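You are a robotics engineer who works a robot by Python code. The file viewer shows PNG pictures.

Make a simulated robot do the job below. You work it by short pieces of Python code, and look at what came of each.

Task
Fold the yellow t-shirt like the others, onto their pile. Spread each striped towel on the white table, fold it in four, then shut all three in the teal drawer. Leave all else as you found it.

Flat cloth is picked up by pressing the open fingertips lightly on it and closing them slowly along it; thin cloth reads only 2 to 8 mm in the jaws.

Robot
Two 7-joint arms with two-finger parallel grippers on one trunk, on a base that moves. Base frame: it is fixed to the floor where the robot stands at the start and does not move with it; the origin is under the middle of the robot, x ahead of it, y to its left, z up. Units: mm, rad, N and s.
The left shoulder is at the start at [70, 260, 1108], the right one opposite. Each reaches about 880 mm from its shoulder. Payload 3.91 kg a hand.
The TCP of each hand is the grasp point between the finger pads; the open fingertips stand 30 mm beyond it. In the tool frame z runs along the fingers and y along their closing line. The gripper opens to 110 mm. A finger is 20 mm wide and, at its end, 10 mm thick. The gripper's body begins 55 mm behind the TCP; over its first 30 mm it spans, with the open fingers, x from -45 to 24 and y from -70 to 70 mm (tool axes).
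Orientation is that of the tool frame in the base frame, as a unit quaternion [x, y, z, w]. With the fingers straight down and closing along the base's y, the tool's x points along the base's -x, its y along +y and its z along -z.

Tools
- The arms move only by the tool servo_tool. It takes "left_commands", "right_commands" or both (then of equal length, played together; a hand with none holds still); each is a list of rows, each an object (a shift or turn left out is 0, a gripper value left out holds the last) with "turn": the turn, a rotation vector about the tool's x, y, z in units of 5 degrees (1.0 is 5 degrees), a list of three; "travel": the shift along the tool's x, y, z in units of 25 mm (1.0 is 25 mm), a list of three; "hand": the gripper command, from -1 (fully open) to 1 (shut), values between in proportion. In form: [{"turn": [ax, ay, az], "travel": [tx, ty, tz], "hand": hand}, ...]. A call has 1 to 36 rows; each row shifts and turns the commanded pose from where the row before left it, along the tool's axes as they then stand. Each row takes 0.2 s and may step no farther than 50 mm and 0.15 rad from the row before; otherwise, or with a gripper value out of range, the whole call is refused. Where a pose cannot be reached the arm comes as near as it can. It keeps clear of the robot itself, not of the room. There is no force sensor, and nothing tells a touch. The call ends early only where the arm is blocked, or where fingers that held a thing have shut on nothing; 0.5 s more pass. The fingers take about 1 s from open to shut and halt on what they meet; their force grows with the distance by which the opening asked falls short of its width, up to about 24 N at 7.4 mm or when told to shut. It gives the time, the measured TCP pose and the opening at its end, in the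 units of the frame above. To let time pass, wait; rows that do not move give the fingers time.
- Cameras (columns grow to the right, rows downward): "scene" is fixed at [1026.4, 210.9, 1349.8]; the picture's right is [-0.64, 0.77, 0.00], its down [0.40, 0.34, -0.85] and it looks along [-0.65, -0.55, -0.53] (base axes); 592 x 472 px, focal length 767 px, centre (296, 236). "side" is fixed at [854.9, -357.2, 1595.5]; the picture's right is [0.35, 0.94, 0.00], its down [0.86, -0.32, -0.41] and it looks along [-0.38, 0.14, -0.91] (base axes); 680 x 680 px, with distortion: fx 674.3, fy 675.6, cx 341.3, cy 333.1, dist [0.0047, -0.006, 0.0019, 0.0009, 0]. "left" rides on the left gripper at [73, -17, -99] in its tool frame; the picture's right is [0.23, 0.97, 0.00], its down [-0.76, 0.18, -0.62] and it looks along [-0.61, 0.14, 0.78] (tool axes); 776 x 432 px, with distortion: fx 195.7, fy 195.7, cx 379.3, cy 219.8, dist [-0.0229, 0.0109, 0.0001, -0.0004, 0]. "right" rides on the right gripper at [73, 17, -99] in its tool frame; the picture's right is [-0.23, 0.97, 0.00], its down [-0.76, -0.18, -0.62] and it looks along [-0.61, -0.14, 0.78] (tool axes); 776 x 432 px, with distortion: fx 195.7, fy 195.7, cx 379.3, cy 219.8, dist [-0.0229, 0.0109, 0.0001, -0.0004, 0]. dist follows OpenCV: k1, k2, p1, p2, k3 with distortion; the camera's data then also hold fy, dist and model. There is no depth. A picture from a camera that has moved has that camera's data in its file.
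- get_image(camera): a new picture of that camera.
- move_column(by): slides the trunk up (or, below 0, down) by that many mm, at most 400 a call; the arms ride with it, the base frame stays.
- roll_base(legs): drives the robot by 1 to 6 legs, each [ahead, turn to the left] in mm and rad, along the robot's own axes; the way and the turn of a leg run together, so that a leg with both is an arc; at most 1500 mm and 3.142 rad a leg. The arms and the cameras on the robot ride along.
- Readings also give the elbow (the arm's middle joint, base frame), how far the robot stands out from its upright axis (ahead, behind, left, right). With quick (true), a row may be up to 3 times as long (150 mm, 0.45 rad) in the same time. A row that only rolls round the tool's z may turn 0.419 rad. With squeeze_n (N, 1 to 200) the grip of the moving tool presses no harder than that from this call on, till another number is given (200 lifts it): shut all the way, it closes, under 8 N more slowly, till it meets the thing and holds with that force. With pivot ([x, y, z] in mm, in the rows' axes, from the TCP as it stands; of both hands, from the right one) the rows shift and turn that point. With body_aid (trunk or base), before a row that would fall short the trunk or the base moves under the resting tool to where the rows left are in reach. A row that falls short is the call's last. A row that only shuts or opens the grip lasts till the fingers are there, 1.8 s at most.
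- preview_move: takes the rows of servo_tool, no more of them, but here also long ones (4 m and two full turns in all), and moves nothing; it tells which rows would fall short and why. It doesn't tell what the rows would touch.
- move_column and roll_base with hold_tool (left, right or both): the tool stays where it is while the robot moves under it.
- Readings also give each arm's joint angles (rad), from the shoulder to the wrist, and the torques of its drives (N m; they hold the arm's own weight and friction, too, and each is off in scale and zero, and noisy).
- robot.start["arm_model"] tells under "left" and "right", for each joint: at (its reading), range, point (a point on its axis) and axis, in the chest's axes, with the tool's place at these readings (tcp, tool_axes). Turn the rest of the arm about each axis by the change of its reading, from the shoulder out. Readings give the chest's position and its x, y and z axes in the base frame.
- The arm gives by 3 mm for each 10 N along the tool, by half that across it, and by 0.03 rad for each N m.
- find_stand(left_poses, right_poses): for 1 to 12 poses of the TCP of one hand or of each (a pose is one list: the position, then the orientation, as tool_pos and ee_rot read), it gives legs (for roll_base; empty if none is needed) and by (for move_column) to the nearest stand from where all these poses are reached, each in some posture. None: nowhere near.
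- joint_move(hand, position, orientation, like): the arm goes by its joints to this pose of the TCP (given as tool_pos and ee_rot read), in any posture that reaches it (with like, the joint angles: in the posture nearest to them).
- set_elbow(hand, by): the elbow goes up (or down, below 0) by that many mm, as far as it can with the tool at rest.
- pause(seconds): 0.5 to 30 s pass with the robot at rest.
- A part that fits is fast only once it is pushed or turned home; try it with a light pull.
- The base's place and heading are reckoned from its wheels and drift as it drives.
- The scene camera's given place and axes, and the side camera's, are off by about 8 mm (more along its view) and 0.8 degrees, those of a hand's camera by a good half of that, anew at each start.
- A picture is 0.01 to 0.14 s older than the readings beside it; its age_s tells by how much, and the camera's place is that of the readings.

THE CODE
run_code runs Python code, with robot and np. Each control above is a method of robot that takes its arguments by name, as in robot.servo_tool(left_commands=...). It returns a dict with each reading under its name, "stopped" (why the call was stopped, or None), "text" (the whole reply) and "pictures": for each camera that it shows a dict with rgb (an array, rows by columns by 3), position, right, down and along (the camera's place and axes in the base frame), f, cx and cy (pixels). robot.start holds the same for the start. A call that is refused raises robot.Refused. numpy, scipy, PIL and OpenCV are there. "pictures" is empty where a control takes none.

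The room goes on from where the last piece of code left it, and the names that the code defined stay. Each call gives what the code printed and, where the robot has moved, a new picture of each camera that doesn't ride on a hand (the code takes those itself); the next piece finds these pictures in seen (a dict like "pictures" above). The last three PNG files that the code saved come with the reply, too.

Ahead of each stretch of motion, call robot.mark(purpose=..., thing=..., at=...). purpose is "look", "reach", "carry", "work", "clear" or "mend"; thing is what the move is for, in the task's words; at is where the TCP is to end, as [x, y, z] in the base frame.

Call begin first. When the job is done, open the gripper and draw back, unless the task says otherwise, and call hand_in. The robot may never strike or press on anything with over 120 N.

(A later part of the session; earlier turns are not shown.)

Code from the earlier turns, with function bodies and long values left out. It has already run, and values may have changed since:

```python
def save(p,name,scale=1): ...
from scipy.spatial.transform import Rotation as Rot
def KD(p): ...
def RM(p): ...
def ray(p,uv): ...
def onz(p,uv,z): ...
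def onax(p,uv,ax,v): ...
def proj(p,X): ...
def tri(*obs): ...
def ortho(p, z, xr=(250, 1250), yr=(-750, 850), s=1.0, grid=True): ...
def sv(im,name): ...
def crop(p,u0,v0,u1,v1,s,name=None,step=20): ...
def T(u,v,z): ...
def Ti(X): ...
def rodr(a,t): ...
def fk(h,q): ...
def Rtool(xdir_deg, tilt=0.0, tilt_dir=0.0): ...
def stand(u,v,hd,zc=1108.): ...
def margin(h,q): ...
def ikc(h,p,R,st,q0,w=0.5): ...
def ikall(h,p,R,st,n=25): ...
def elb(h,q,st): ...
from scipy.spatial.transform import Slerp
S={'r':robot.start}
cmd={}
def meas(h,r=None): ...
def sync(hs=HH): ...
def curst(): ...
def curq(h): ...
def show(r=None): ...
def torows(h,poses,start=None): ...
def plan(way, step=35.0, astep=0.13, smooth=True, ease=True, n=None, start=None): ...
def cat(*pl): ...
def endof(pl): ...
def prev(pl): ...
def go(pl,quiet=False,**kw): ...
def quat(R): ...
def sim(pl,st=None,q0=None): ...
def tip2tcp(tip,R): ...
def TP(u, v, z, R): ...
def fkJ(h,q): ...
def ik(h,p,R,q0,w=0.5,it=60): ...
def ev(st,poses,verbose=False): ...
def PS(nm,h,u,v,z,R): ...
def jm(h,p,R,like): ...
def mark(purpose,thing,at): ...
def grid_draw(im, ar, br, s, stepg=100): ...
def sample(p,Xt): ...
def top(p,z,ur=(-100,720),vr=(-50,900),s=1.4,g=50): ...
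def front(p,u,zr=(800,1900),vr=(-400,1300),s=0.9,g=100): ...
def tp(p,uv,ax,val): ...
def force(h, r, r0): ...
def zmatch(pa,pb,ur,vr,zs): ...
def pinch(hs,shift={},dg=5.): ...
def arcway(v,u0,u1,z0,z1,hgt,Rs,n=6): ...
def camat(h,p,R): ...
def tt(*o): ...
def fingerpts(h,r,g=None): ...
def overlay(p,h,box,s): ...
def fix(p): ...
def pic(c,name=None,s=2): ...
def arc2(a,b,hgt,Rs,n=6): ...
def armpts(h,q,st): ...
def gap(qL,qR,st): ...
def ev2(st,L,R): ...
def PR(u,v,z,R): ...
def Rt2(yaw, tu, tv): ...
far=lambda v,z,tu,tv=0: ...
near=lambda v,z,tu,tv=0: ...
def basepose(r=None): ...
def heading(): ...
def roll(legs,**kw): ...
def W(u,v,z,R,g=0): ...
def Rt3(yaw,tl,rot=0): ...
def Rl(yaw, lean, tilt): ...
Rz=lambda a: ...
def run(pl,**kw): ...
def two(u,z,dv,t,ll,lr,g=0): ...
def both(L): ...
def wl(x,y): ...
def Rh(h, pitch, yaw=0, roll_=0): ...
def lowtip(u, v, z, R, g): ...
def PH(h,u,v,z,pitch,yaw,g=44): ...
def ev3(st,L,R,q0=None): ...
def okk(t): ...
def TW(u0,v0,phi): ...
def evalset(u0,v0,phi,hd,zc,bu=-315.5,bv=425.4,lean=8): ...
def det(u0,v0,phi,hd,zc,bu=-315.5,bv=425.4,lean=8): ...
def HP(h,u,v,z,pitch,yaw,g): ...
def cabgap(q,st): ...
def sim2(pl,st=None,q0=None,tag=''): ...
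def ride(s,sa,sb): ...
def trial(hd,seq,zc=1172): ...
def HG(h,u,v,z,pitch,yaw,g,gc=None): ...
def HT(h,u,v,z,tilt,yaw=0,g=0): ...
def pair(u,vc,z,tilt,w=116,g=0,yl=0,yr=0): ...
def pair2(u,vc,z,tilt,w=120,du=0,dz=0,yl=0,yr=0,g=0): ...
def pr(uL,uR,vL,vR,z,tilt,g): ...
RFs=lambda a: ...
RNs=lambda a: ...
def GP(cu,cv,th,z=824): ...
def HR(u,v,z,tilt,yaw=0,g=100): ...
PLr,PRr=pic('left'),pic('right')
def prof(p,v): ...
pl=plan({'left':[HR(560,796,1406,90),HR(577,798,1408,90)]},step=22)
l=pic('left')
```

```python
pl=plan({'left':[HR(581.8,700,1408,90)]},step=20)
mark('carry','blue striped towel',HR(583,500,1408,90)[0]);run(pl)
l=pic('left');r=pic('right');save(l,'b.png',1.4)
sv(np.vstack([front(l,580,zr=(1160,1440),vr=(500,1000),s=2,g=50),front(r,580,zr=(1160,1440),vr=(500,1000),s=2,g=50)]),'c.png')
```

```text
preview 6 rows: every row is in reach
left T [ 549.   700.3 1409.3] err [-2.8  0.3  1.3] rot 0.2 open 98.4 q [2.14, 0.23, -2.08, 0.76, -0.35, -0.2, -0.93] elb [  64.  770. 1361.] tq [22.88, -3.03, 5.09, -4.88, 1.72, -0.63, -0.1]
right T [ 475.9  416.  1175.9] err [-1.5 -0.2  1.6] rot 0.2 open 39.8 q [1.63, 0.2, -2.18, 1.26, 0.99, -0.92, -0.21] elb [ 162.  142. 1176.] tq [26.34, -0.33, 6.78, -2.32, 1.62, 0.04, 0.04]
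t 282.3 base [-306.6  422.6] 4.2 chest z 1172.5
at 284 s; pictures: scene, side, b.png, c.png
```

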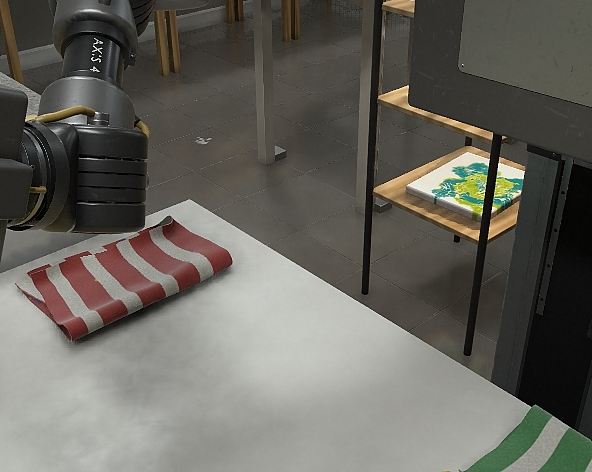

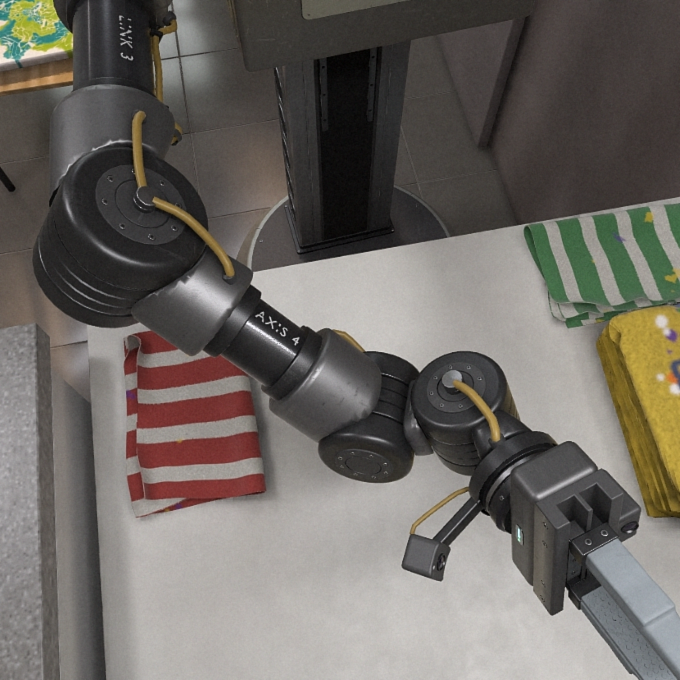

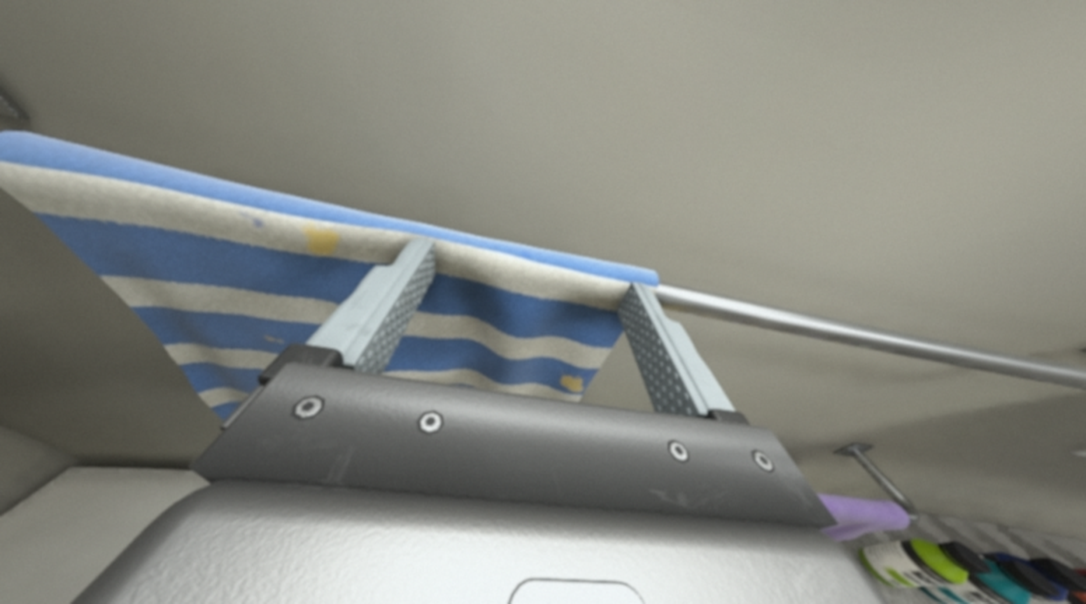

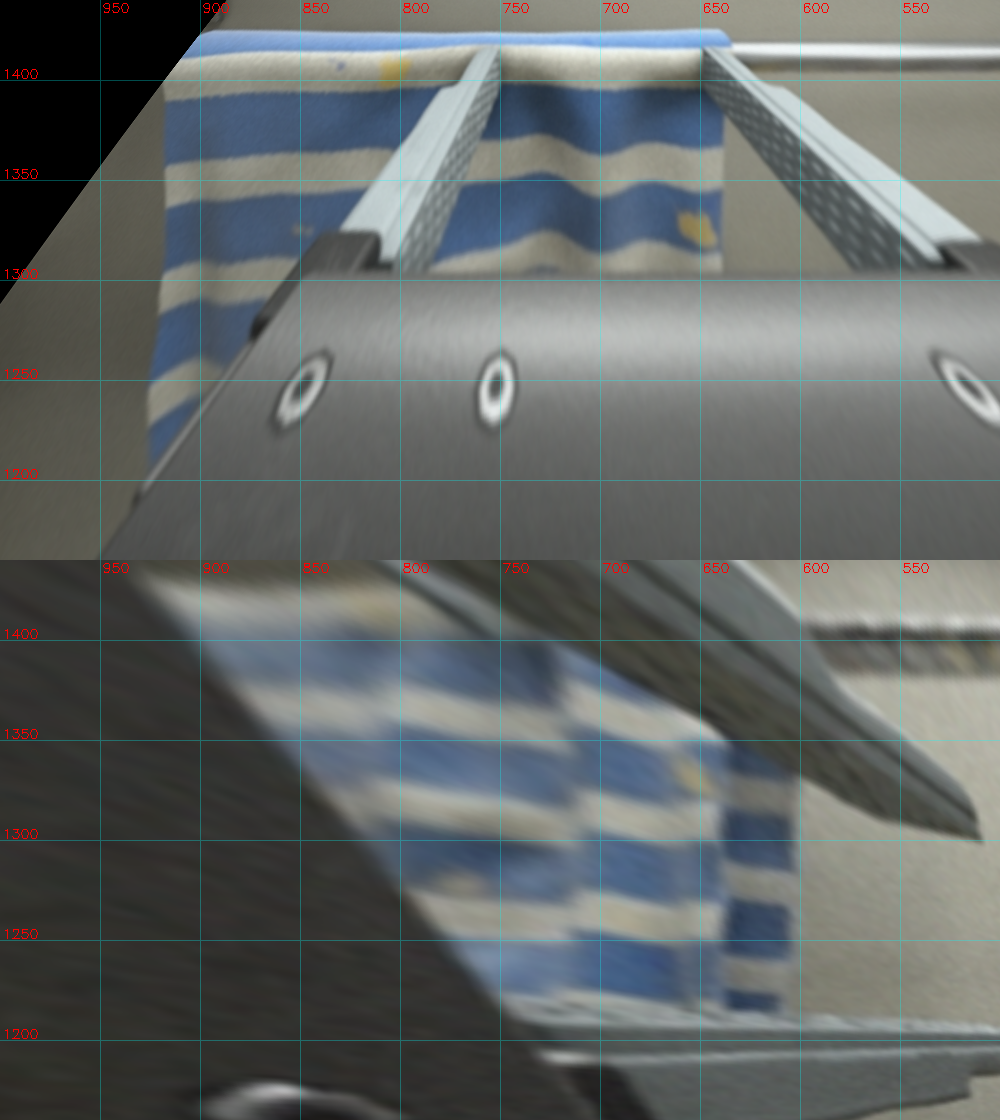

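```python
pl=plan({'left':[HR(583.4,495,1408,90)]},step=22);sim2(pl)
mark('carry','blue striped towel',pl['left'][-1][0]);run(pl)
l=pic('left');r=pic('right');save(l,'b.png',1.4);PLs=l
sv(np.vstack([front(l,580,zr=(1160,1440),vr=(300,800),s=2,g=50),front(r,580,zr=(1160,1440),vr=(300,800),s=2,g=50)]),'c.png')
```

```text
cab 137 gap 149 | l e0 m0.17(j2) [1.88, -0.24, -0.93, 0.28, -0.18, -0.58, -2.09] elb[91, 598, 1301]
preview 11 rows: every row is in reach
left T [ 550.3  492.4 1410.1] err [-3.1 -2.6  2.1] rot 0.3 open 98.4 q [1.94, -0.27, -1.12, 0.17, -0.29, -0.49, -1.86] elb [  82.  581. 1315.] tq [21.53, 3.48, 1.91, 1.94, 2.04, 0.13, -0.12]
right T [ 475.3  415.2 1176.3] err [-2. -1.  2.] rot 0.2 open 39.8 q [1.63, 0.2, -2.18, 1.26, 0.99, -0.92, -0.21] elb [ 162.  142. 1176.] tq [26.15, -0.27, 6.93, -2.74, 1.75, 0.01, 0.08]
t 286.7 base [-306.6  422.6] 4.2 chest z 1172.8
at 288 s; pictures: scene, side, b.png, c.png
```

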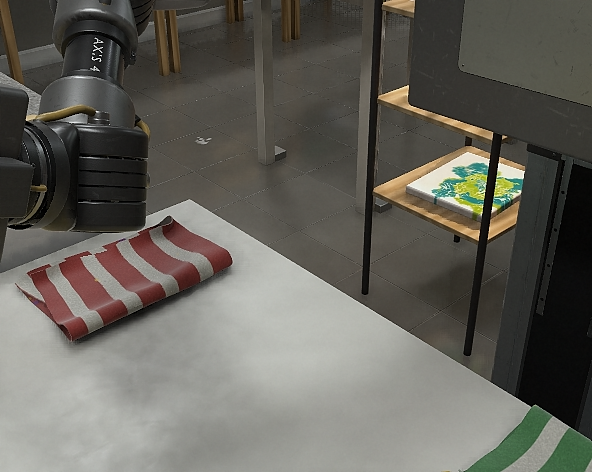

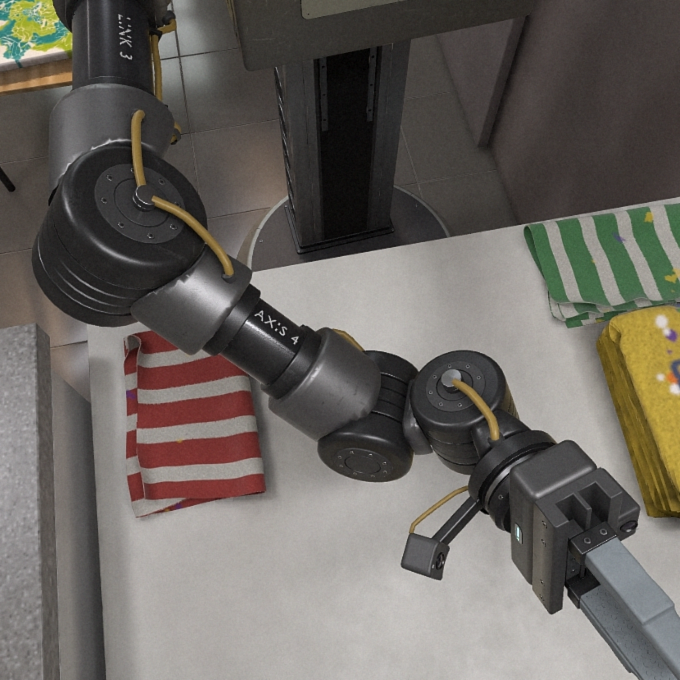

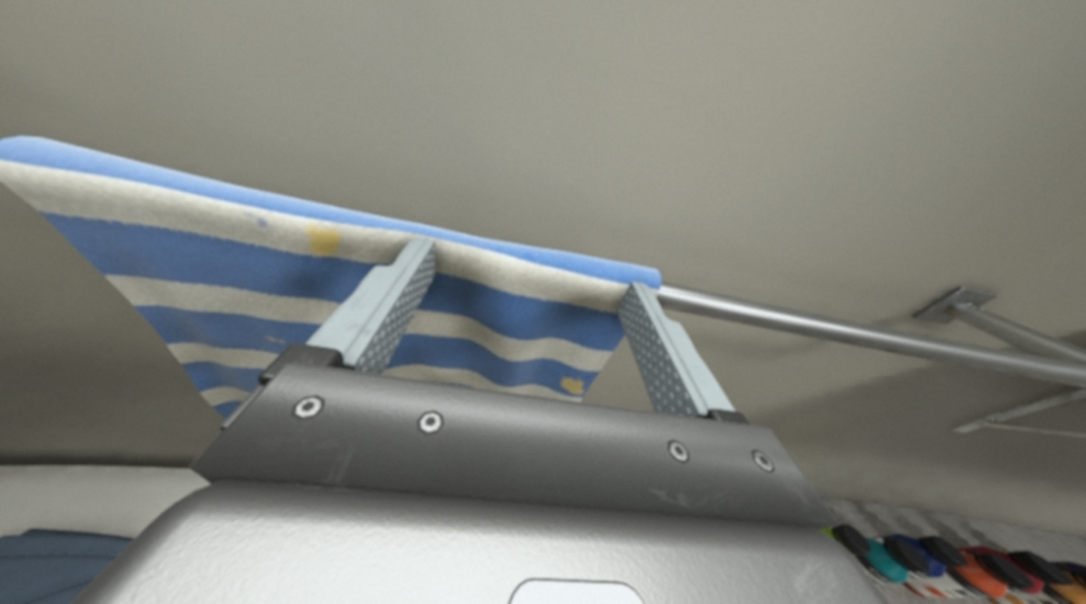

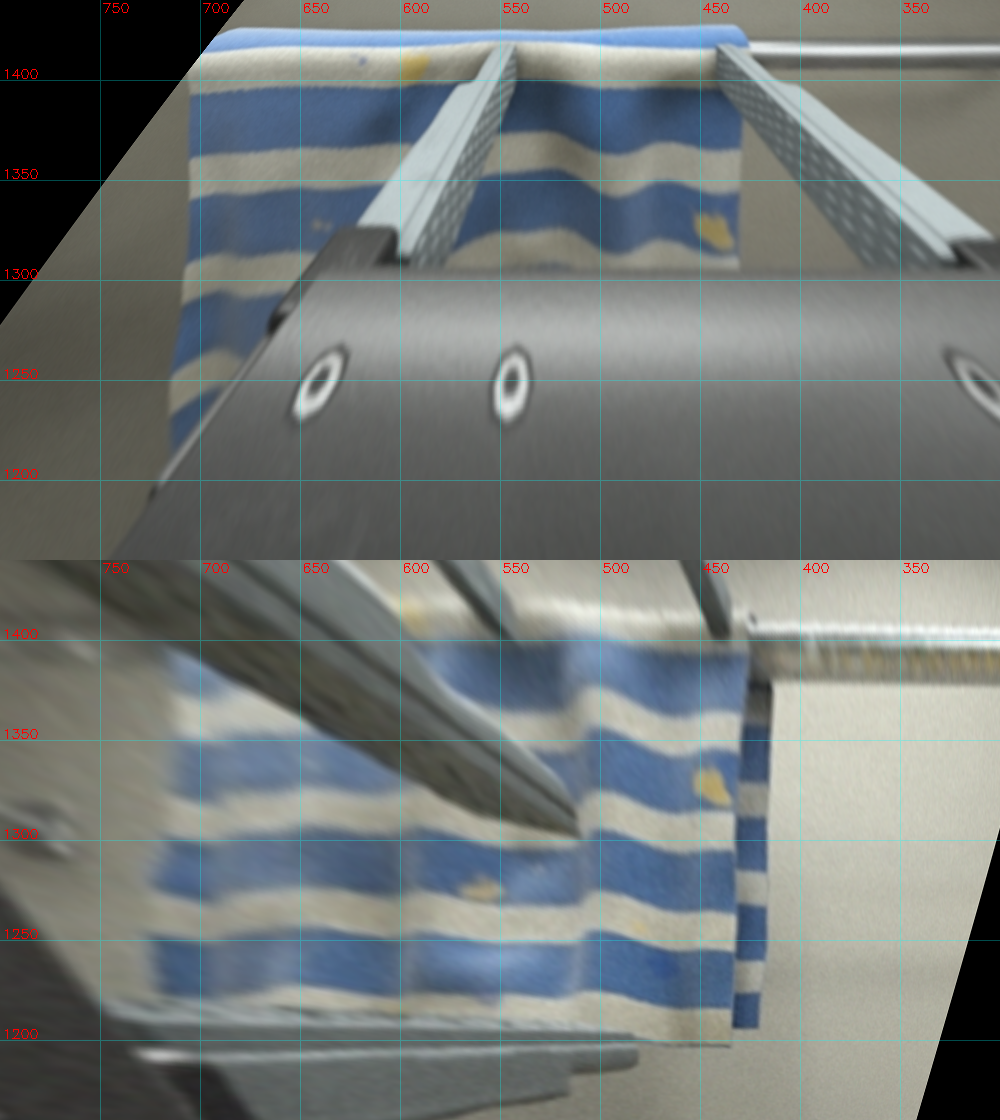

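```python
L=HP('left',545,702,1172,25,-4,40);R_=HP('right',545,440,1178,25,14,40)
def mixR(a,b,t): return Slerp([0,1],Rot.from_matrix([a,b]))(t).as_matrix()
R0=Rtool(0,90,0)
def tipP(u,v,z,R,g): return (T(u,v,z)-30*R[:,2],R,g)
r0=(cmd['right'][0],cmd['right'][1],40)
seq=[(HR(560,500,1406,90),r0),(tipP(535,590,1350,mixR(R0,L[1],0.3),80),r0),(tipP(528,670,1250,mixR(R0,L[1],0.75),55),HP('right',525,431,1172,25,14,40)),(L,R_)]
pl=plan(both(seq),step=36);sim2(pl);print(prev(pl))
q=None;s=None
for x in seq:
    p_=plan(both([x]),start=s);q=sim2(p_,None,q,str(Ti(x[0][0]).round()));s=endof(p_)
```

```text
cab 164 gap 155 | l e109 m0.02(j4) [1.32, -0.03, 1.48, 0.05, -0.81, -0.09, -2.98] elb[110, 732, 1083] | r e0 m0.40(j3) [1.58, 0.13, -2.07, 1.05, 0.8, -0.82, -0.1] elb[161, 170, 1163]
preview 15 rows: every row is in reach
True
[ 530.  500. 1406.] cab 197 gap 155 | l e14 m0.02(j4) [2.02, -0.38, -2.38, 0.05, -0.54, 0.08, -0.67] elb[74, 548, 1301] | r e0 m0.40(j3) [1.62, 0.2, -2.16, 1.25, 0.98, -0.91, -0.21] elb[160, 144, 1173]
[ 505.  593. 1347.] cab 197 gap 107 | l e114 m0.02(j4) [1.92, -0.38, -2.55, 0.05, -0.53, -0.02, -0.05] elb[87, 552, 1267] | r e0 m0.41(j3) [1.61, 0.2, -2.15, 1.25, 0.98, -0.9, -0.22] elb[160, 143, 1172]
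[ 500.  674. 1240.] cab 197 gap -11 | l e191 m0.02(j4) [1.66, -0.38, -2.55, 0.05, -0.43, -0.55, 0.74] elb[100, 553, 1177] | r e0 m0.42(j3) [1.6, 0.17, -2.11, 1.17, 0.9, -0.88, -0.17] elb[161, 155, 1167]
[ 511.  704. 1178.] cab 197 gap -24 | l e201 m0.02(j4) [1.53, -0.38, -2.55, 0.05, -0.42, -0.8, 1.21] elb[98, 553, 1133] | r e0 m0.46(j3) [1.58, 0.13, -2.07, 1.05, 0.8, -0.82, -0.1] elb[161, 170, 1163]
at 288 s; pictures: scene, side
```

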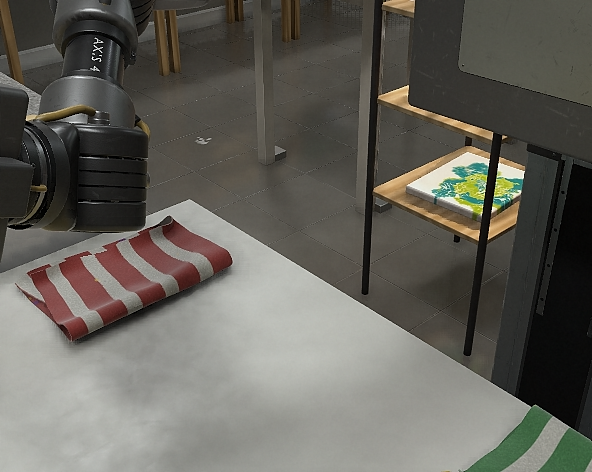

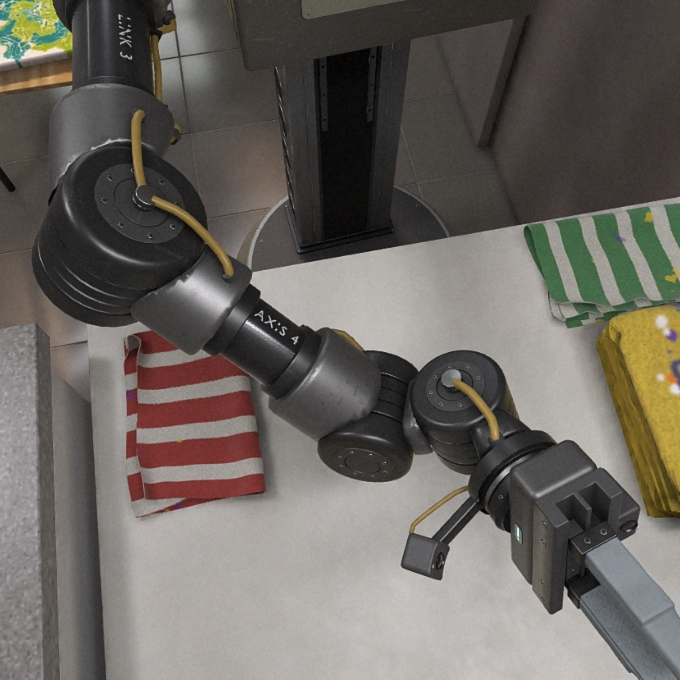

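```python
q0={'left':np.array([2.0,-0.1,-1.7,0.7,-0.5,-0.5,-1.3]),'right':curq('right')}
q=q0;s={'left':seq[0][0],'right':seq[0][1]}
ok=True
for x in seq[1:]:
    p_=plan(both([x]),start=s);q=sim2(p_,None,q,str(Ti(x[0][0]).round()));s=endof(p_)
mark('reach','blue striped towel',L[0]);run(pl)
PLa,PRa=pic('left'),pic('right')
crop(PLa,310,100,520,300,5,'a.png');crop(PRa,260,120,470,290,5,'b.png')
sv(np.vstack([front(PLa,578,zr=(1150,1450),vr=(300,800),s=2,g=50),front(PRa,578,zr=(1150,1450),vr=(300,800),s=2,g=50)]),'c.png')
```

```text
[ 505.  593. 1347.] cab 100 gap 152 | l e0 m0.40(j2) [1.85, 0.35, -1.54, 1.23, -0.23, -0.7, -0.93] elb[88, 812, 1275] | r e0 m0.40(j3) [1.61, 0.2, -2.15, 1.25, 0.98, -0.9, -0.22] elb[160, 143, 1172]
[ 500.  674. 1240.] cab 50 gap 162 | l e0 m0.78(j2) [1.49, 0.53, -1.51, 1.33, 0.42, -0.54, -0.71] elb[74, 873, 1148] | r e0 m0.42(j3) [1.6, 0.17, -2.11, 1.17, 0.9, -0.88, -0.17] elb[161, 155, 1167]
[ 511.  704. 1178.] cab 51 gap 188 | l e0 m0.81(j5) [1.29, 0.46, -1.42, 1.15, 0.66, -0.35, -0.46] elb[73, 851, 1081] | r e0 m0.46(j3) [1.58, 0.13, -2.07, 1.05, 0.8, -0.82, -0.1] elb[161, 170, 1163]
preview 15 rows: every row is in reach
left T [ 510.5  704.7 1178.4] err [-0.8  0.3  0.1] rot 0.3 open 39.6 q [1.21, 0.45, -1.23, 1.18, 0.59, -0.29, -0.58] elb [  70.  847. 1057.] tq [23.31, -0.62, 8.05, 3.75, 1.62, 0.28, -0.18]
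right T [ 511.8  431.4 1184.5] err [-0.3 -0.4  0.2] rot 0.2 open 39.8 q [1.6, 0.14, -2.09, 1.06, 0.81, -0.84, -0.09] elb [ 162.  169. 1166.] tq [27.74, 0.21, 6.38, -2.47, 1.71, -0.02, 0.09]
t 292.1 base [-306.6  422.6] 4.2 chest z 1171.8
at 292 s; pictures: scene, side, a.png, b.png, c.png
```

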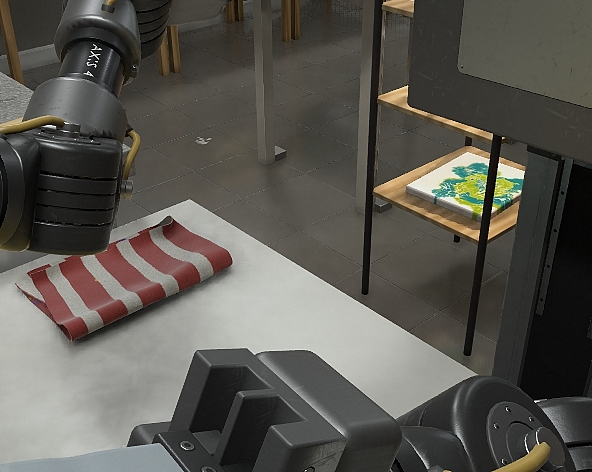

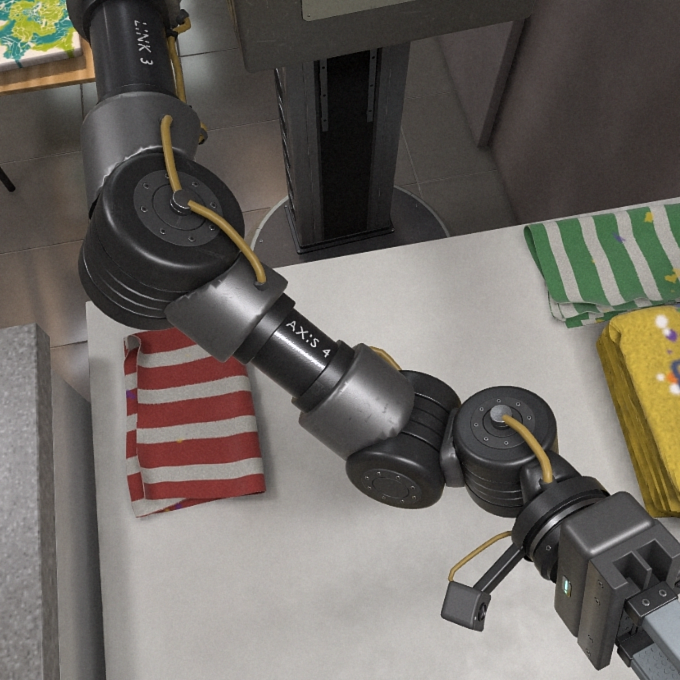

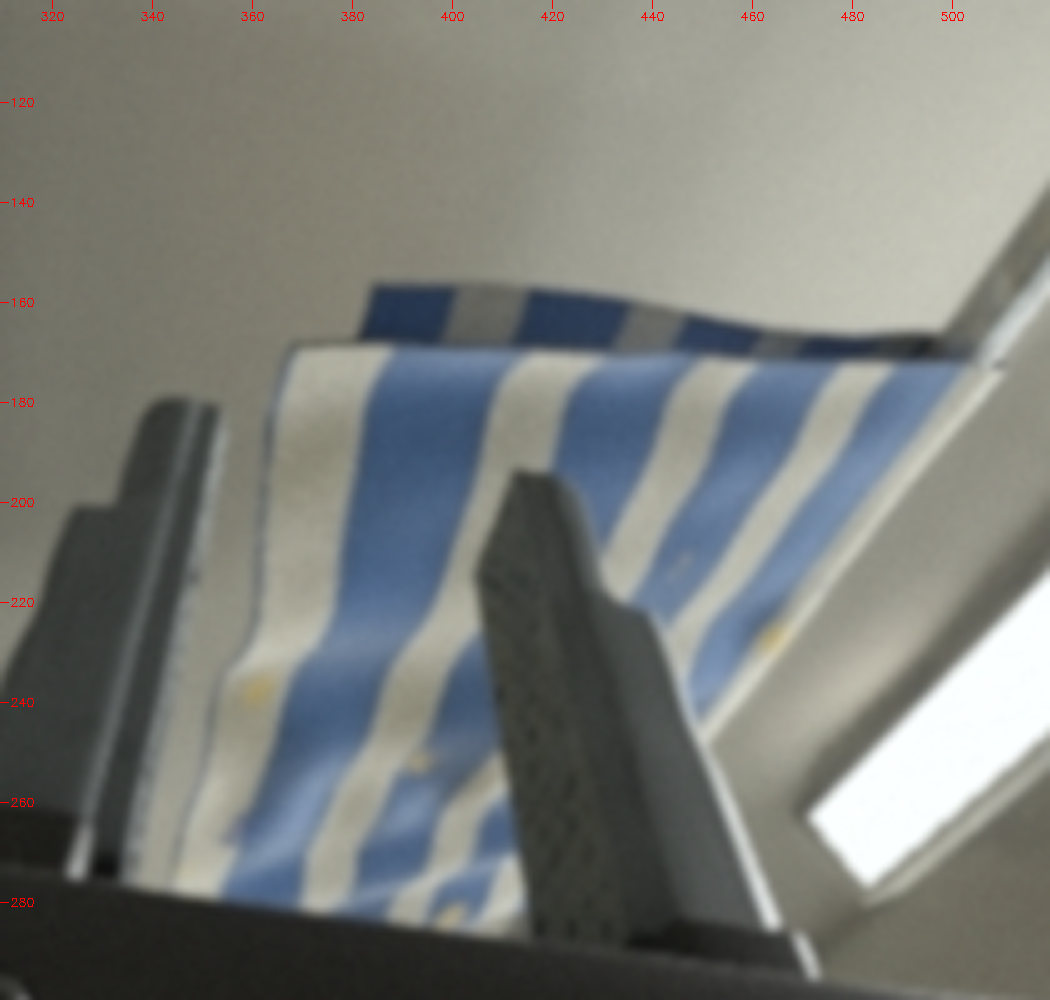

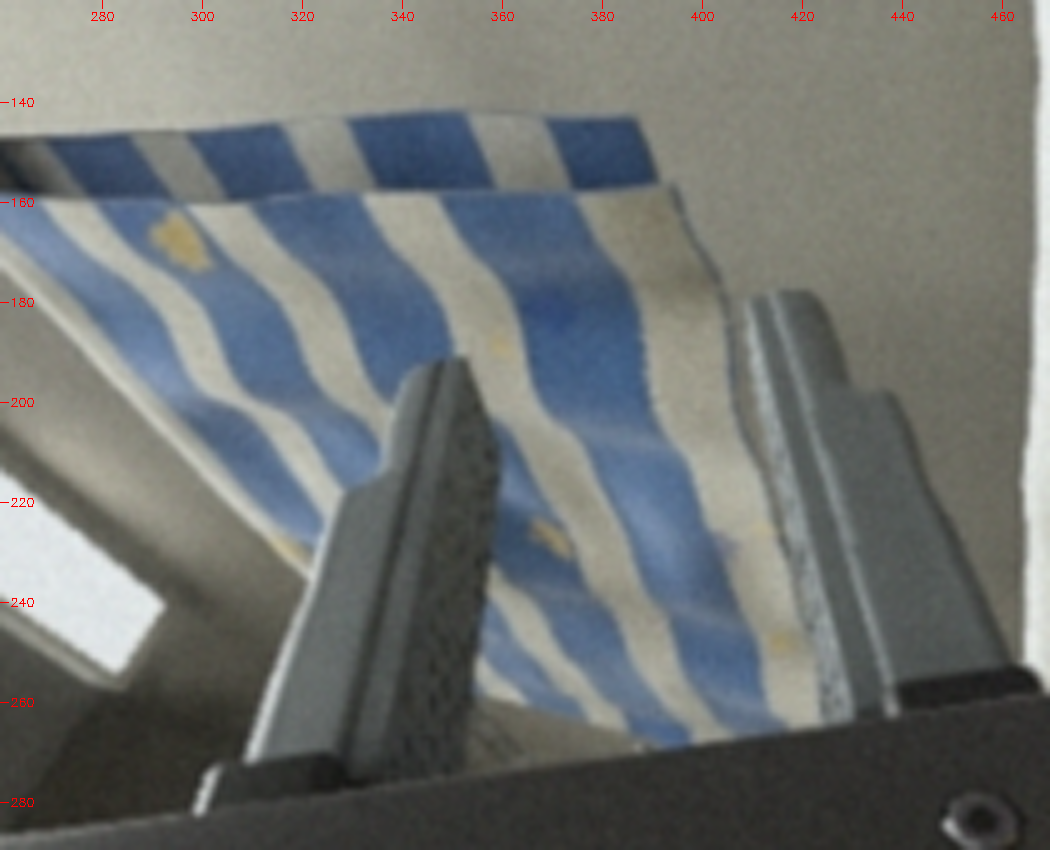

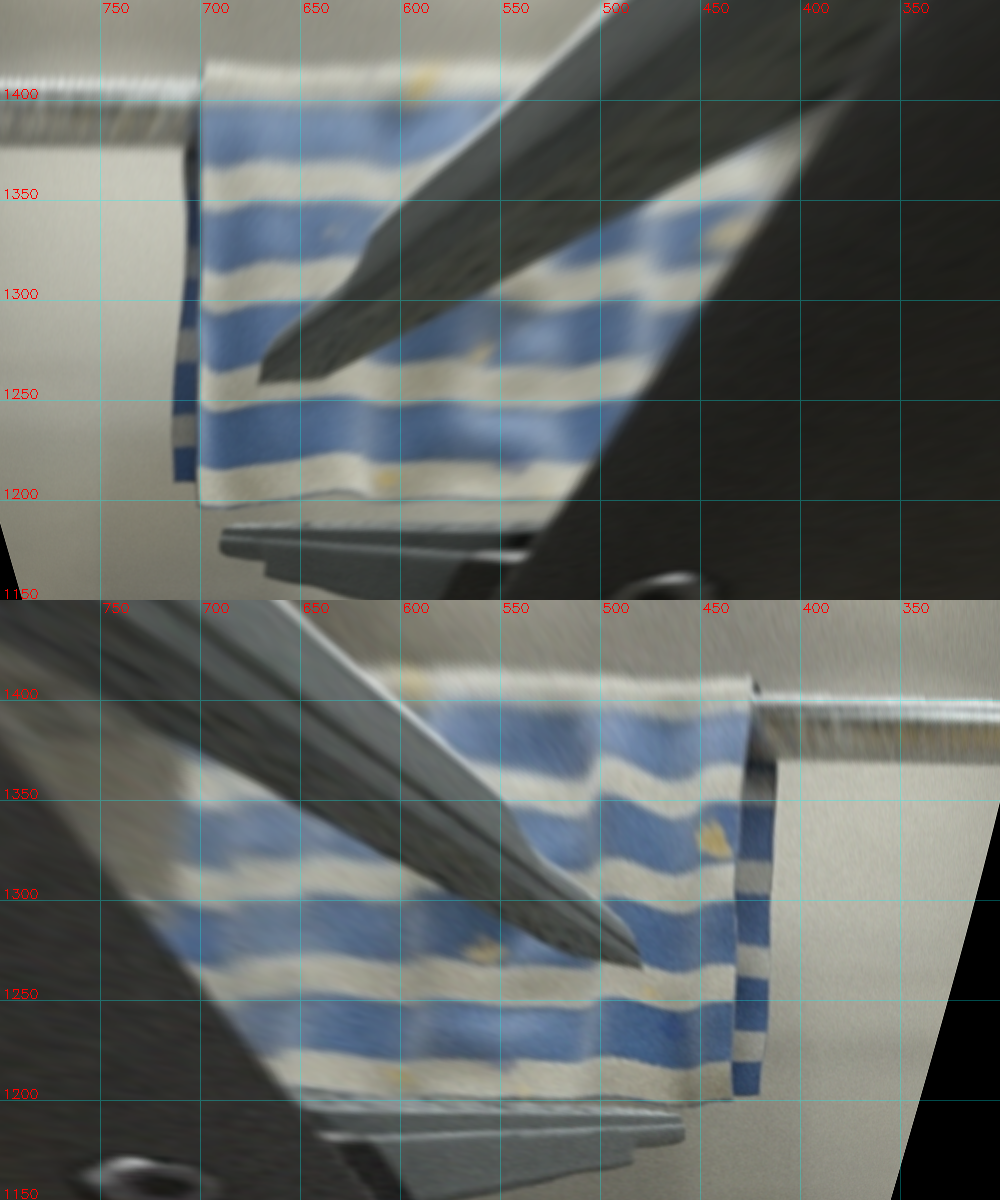

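```python
seq=[(HP('left',562,692,1180,26,-4,40),HP('right',565,443,1185,26,14,40)),(HP('left',589,689,1193,27,-4,40),HP('right',595,451,1199,27,14,40))]
pl=plan(both(seq),step=16);q=sim2(pl)
mark('reach','blue striped towel',seq[-1][1][0]);run(pl)
PLc,PRc=pic('left'),pic('right')
sv(np.hstack([crop(PLc,320,140,470,280,4),crop(PRc,300,140,450,280,4)]),'a.png')
```

```text
cab 77 gap 172 | l e0 m0.69(j2) [1.29, 0.29, -1.21, 0.86, 0.56, -0.14, -0.52] elb[99, 790, 1078] | r e0 m0.39(j2) [1.54, -0.01, -2.03, 0.63, 0.65, -0.62, 0.1] elb[157, 226, 1148]
preview 5 rows: every row is in reach
left T [ 554.9  691.9 1197.9] err [-0.2  0.6 -0.2] rot 0.4 open 39.6 q [1.28, 0.29, -1.2, 0.87, 0.55, -0.13, -0.53] elb [  98.  792. 1078.] tq [26.06, -1.89, 7.52, 3.27, 1.55, 0.21, -0.06]
right T [ 561.8  442.2 1205. ] err [-0.2 -0.5  0.9] rot 0.2 open 39.8 q [1.54, -0.01, -2.0, 0.65, 0.65, -0.61, 0.08] elb [ 158.  224. 1148.] tq [29.05, 0.37, 4.83, -2.32, 1.72, -0.3, 0.06]
t 293.6 base [-306.6  422.6] 4.2 chest z 1171.8
at 294 s; pictures: scene, side, a.png
```

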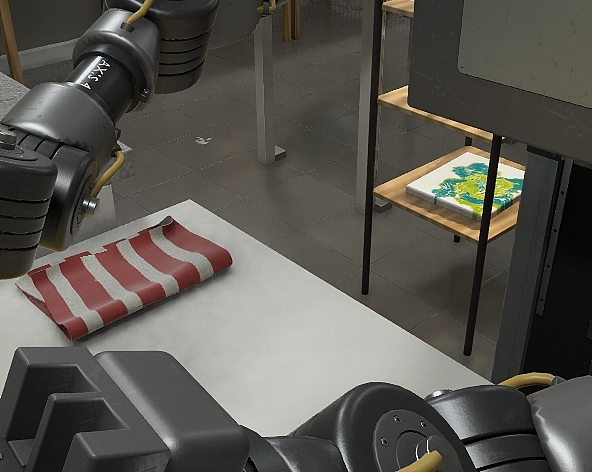

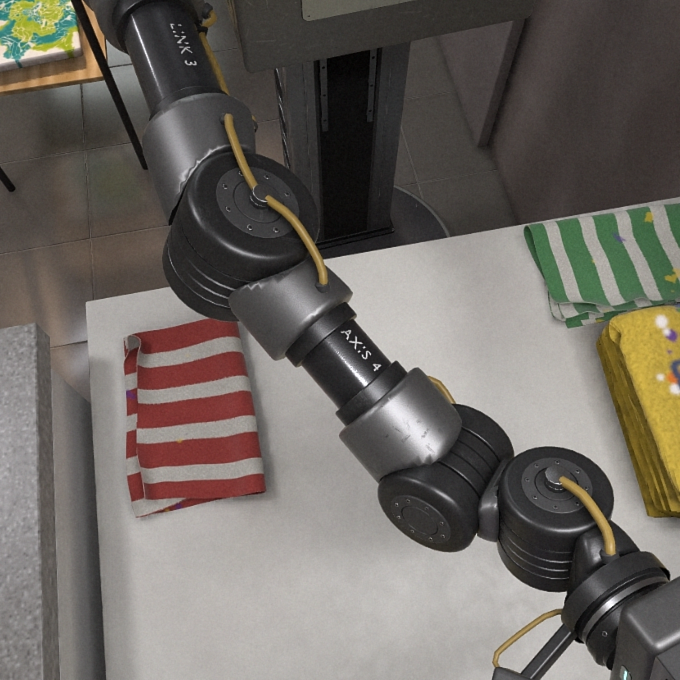

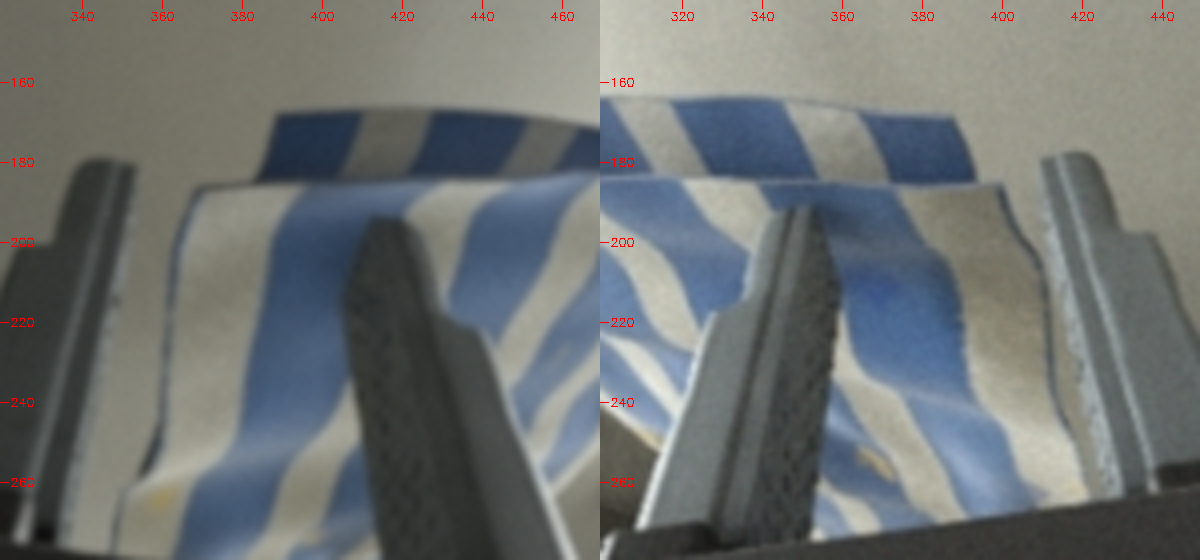

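```python
Ls=[HG('left',594,689,1203,29,-4,39),HG('left',596,689,1208,31,-4,31),HG('left',596,689,1212,31,-4,22),HG('left',595,689,1216,31,-4,14)]+[HG('left',593,689,1220,31,-4,4,0)]*3
Rs=[HG('right',597,451,1206,29,14,39),HG('right',598,452,1211,31,14,31),HG('right',598,452,1215,31,14,22),HG('right',597,452,1219,31,14,14)]+[HG('right',595,451,1223,31,14,4,0)]*3
mark('reach','blue striped towel',Rs[-1][0])
pl={'left':Ls,'right':Rs};assert prev(pl);go(pl)
PLd,PRd=pic('left'),pic('right')
sv(np.hstack([crop(PLd,330,140,470,260,4),crop(PRd,310,140,450,260,4)]),'a.png')
for yl in (-8,-20):
  seq=[pair(550,555,1270,88,w=119,yr=18,yl=yl),pair(460,520,1325,62,w=120,yr=25,yl=yl-4),pair(340,480,1345,48,w=121,yr=28,yl=yl-4)]
  q=None;s=None
  for x in seq:
    p_=plan(both([x]),start=s);q=sim2(p_,None,q,str(Ti(x[0][0]).round()));s=endof(p_)
  pl=plan(both(seq),step=32);print(prev(pl))
```

```text
preview 7 rows: every row is in reach
left T [ 568.2  690.3 1207.1] err [ 0.2 -0.5 -0.2] rot 0.3 open 1.8 q [1.31, 0.18, -1.17, 0.63, 0.6, 0.02, -0.5] elb [ 109.  753. 1086.] tq [26.57, -1.26, 5.17, 3.58, 1.63, 0.17, -0.05]
right T [ 570.3  444.5 1210.5] err [-0.4 -0.5  0.2] rot 0.2 open 8.1 q [1.48, -0.14, -2.05, 0.31, 0.66, -0.49, 0.21] elb [ 144.  271. 1124.] tq [28.74, -0.85, 2.3, -3.5, 1.77, -0.37, 0.13]
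t 296.2 base [-306.6  422.6] 4.2 chest z 1171.8
[ 520.  678. 1271.] cab 67 gap 171 | l e0 m0.66(j2) [1.52, 0.46, -1.02, 1.23, -0.38, -0.59, -0.23] elb[87, 854, 1170] | r e0 m0.37(j2) [1.76, 0.26, -1.5, 1.19, -0.32, -0.67, 0.19] elb[154, 126, 1244]
[ 434.  646. 1339.] cab 67 gap 192 | l e0 m0.33(j5) [2.1, 0.41, -1.46, 1.15, -1.1, -0.2, 0.47] elb[46, 828, 1355] | r e0 m0.38(j5) [2.11, 0.28, -1.46, 1.16, -1.08, -0.2, 0.54] elb[106, 113, 1364]
[ 318.  606. 1365.] cab 63 gap 193 | l e0 m0.39(j5) [2.54, 0.34, -1.95, 1.41, -1.07, 0.29, 0.93] elb[-44, 799, 1467] | r e0 m0.39(j5) [2.51, 0.37, -1.86, 1.45, -1.07, 0.3, 0.86] elb[12, 74, 1460]
preview 13 rows: every row is in reach
True
[ 522.  684. 1271.] cab 51 gap 173 | l e0 m0.66(j2) [1.58, 0.51, -1.13, 1.14, -0.41, -0.24, -0.17] elb[77, 871, 1190] | r e0 m0.37(j2) [1.76, 0.26, -1.5, 1.19, -0.32, -0.67, 0.19] elb[154, 126, 1244]
[ 436.  651. 1339.] cab 49 gap 215 | l e0 m0.38(j5) [2.03, 0.44, -1.33, 1.06, -1.08, -0.04, 0.2] elb[51, 843, 1335] | r e0 m0.38(j5) [2.11, 0.28, -1.46, 1.16, -1.08, -0.2, 0.54] elb[106, 113, 1364]
[ 320.  610. 1365.] cab 42 gap 204 | l e0 m0.39(j5) [2.46, 0.42, -1.84, 1.38, -1.07, 0.34, 0.69] elb[-32, 830, 1444] | r e0 m0.39(j5) [2.51, 0.37, -1.86, 1.45, -1.07, 0.3, 0.86] elb[12, 74, 1460]
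preview 14 rows: every row is in reach
True
at 296 s; pictures: scene, side, a.png
```

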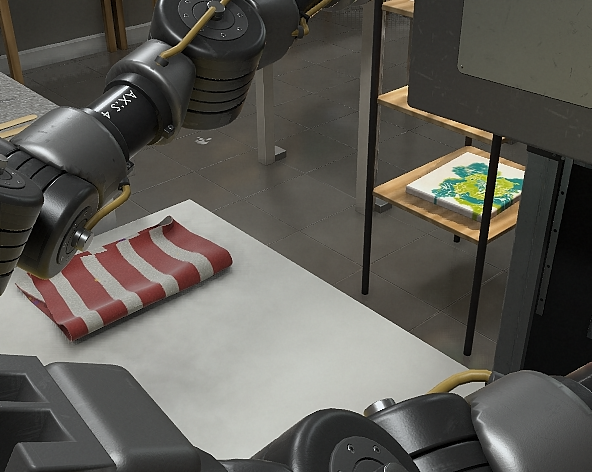

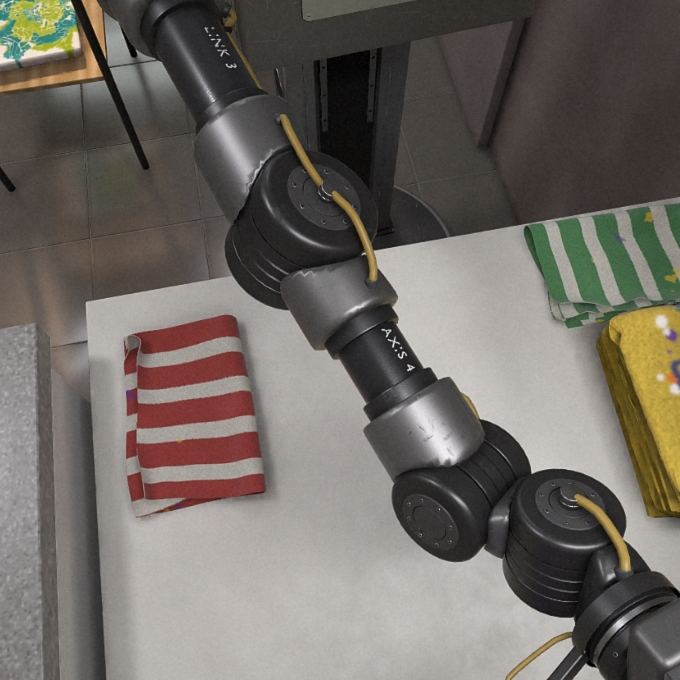

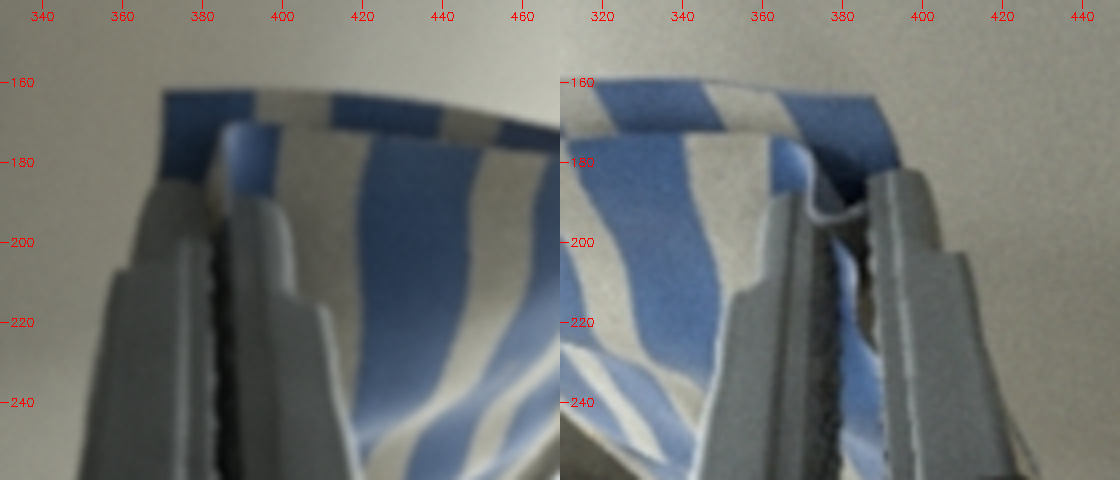

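```python
seq=[pair(550,555,1270,88,w=119,yr=18,yl=-10),pair(460,520,1325,62,w=120,yr=25,yl=-15),pair(345,470,1345,48,w=121,yr=28,yl=-14)]
pl=plan(both(seq),step=32)
lay=[pair2(440,430,1325,58,121,0,-3,-8,20),pair2(505,398,1282,66,122,0,-6,-6,14),pair2(482,396,1224,64,122,1,-6,-5,12),pair2(392,396,1137,52,122,2,-4,-4,10),pair2(278,396,1026,36,122,3,-3,-2,6),pair2(170,396,920,19,122,4,-2,0,2),pair2(100,396,850,8,122,5,0),pair2(72,396,828,3,122,6,0)]
pl2=plan(both(lay),step=28,start=endof(pl));okk=prev(cat(pl,pl2))
assert okk
mark('carry','blue striped towel',seq[-1][0][0]);run(pl)
S['r']=robot.pause(seconds=1.5)
l=pic('left');r=pic('right');save(l,'a.png',1.4);save(r,'b.png',1.4)
```

```text
preview 44 rows: every row is in reach
preview 14 rows: every row is in reach
left T [ 322.5  595.4 1365.1] err [-0.9 -0.9  0. ] rot 0.3 open 1.8 q [2.28, 0.34, -1.43, 1.28, -1.46, 0.01, 0.71] elb [  14.  801. 1416.] tq [18.13, -2.03, 6.86, -1.86, 1.1, -0.63, -0.11]
right T [ 324.6  337.4 1366.4] err [-0.7 -1.1  1.3] rot 0.4 open 2.5 q [2.35, 0.4, -1.54, 1.38, -1.34, 0.14, 0.71] elb [  48.   68. 1426.] tq [19.87, -0.8, 5.8, -3.44, 1.11, -0.55, 0.01]
t 300.0 base [-306.6  422.6] 4.2 chest z 1172.6
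at 303 s; pictures: scene, side, a.png, b.png
```

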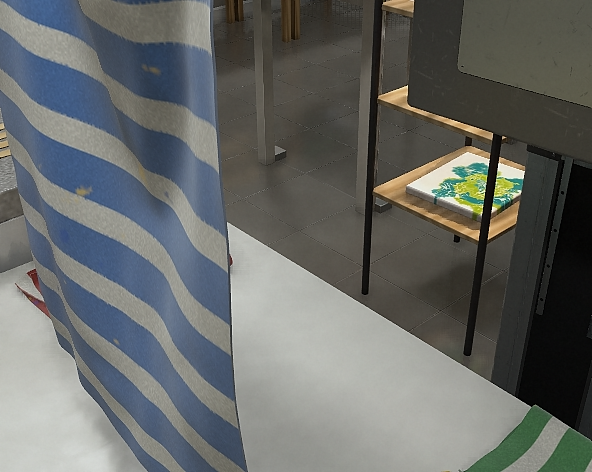

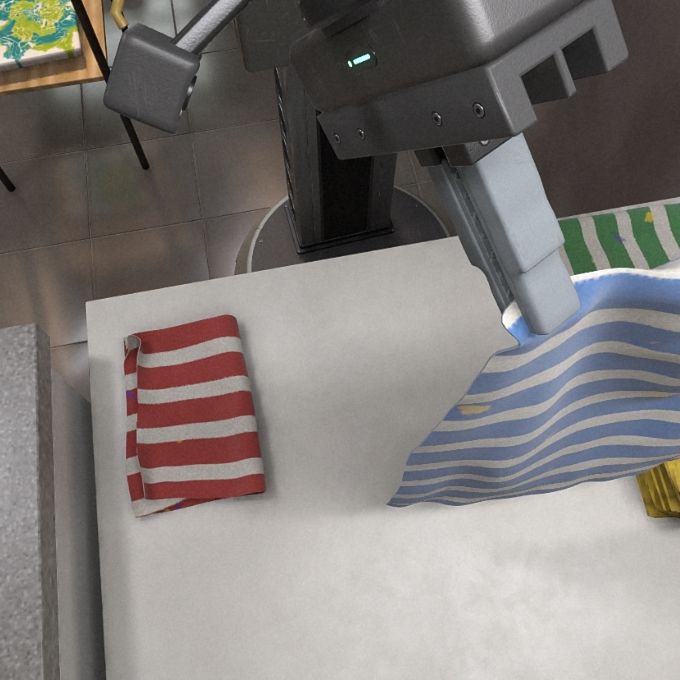

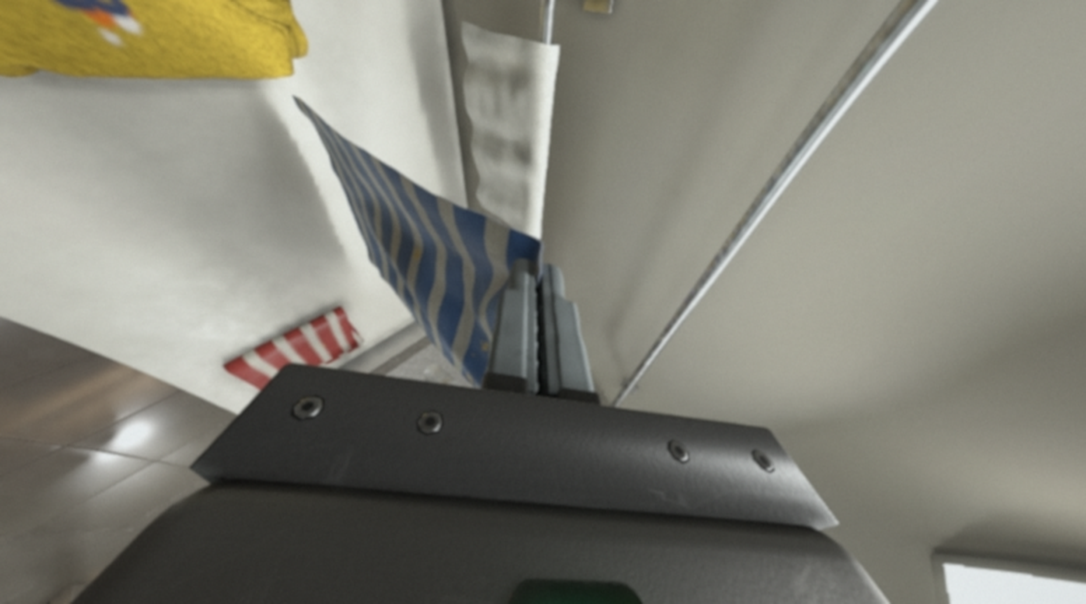

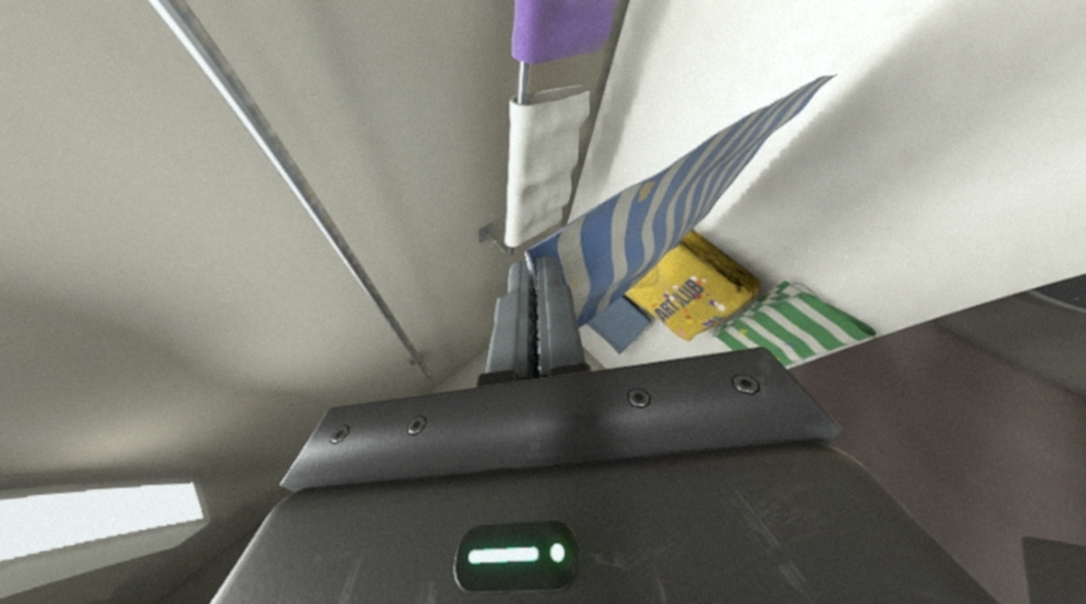

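```python
lay=[pair2(440,428,1326,58,122,0,0,-8,20),pair2(512,398,1284,66,123,0,0,-6,14),pair2(490,397,1226,64,123,0,0,-5,12),pair2(400,397,1139,52,123,0,0,-4,10),pair2(287,397,1028,36,123,0,0,-2,6),pair2(180,397,921,19,123,0,0,0,2),pair2(110,397,850,8,123,0,0),pair2(80,397,828,3,123,0,0)]
mark('carry','blue striped towel',lay[-1][0][0])
pl=plan(both(lay),step=28);sim2(pl);run(pl)
l=pic('left');r=pic('right');s_=pic('side');sv(top(s_,826,(-50,620),(0,700),1.4),'c.png');sv(np.hstack([crop(l,330,140,470,260,4),crop(r,310,140,450,260,4)]),'a.png')
```

```text
cab 94 gap 113 | l e0 m0.37(j4) [1.84, 0.05, -2.13, 2.14, -0.99, -0.1, 1.93] elb[116, 705, 1257] | r e0 m0.16(j4) [1.83, 0.33, -2.18, 2.35, -1.04, -0.22, 1.97] elb[148, 95, 1249]
preview 30 rows: every row is in reach
left T [ 77.3 519.9 860.3] err [-1.2 -0.1  2.3] rot 0.4 open 2.1 q [1.76, 0.1, -2.01, 2.15, -1.14, -0.12, 1.93] elb [ 119.  721. 1231.] tq [15.25, -1.09, 5.34, 0.76, -0.04, 0.1, -0.11]
right T [ 77.6 273.  859.7] err [-0.9 -1.   1.7] rot 0.3 open 2.5 q [1.76, 0.37, -2.08, 2.36, -1.15, -0.22, 1.98] elb [ 148.   82. 1228.] tq [18.7, -1.47, 5.08, 0.06, -0.05, -0.07, 0.08]
t 311.8 base [-306.6  422.6] 4.2 chest z 1173.1
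at 312 s; pictures: scene, side, c.png, a.png
```

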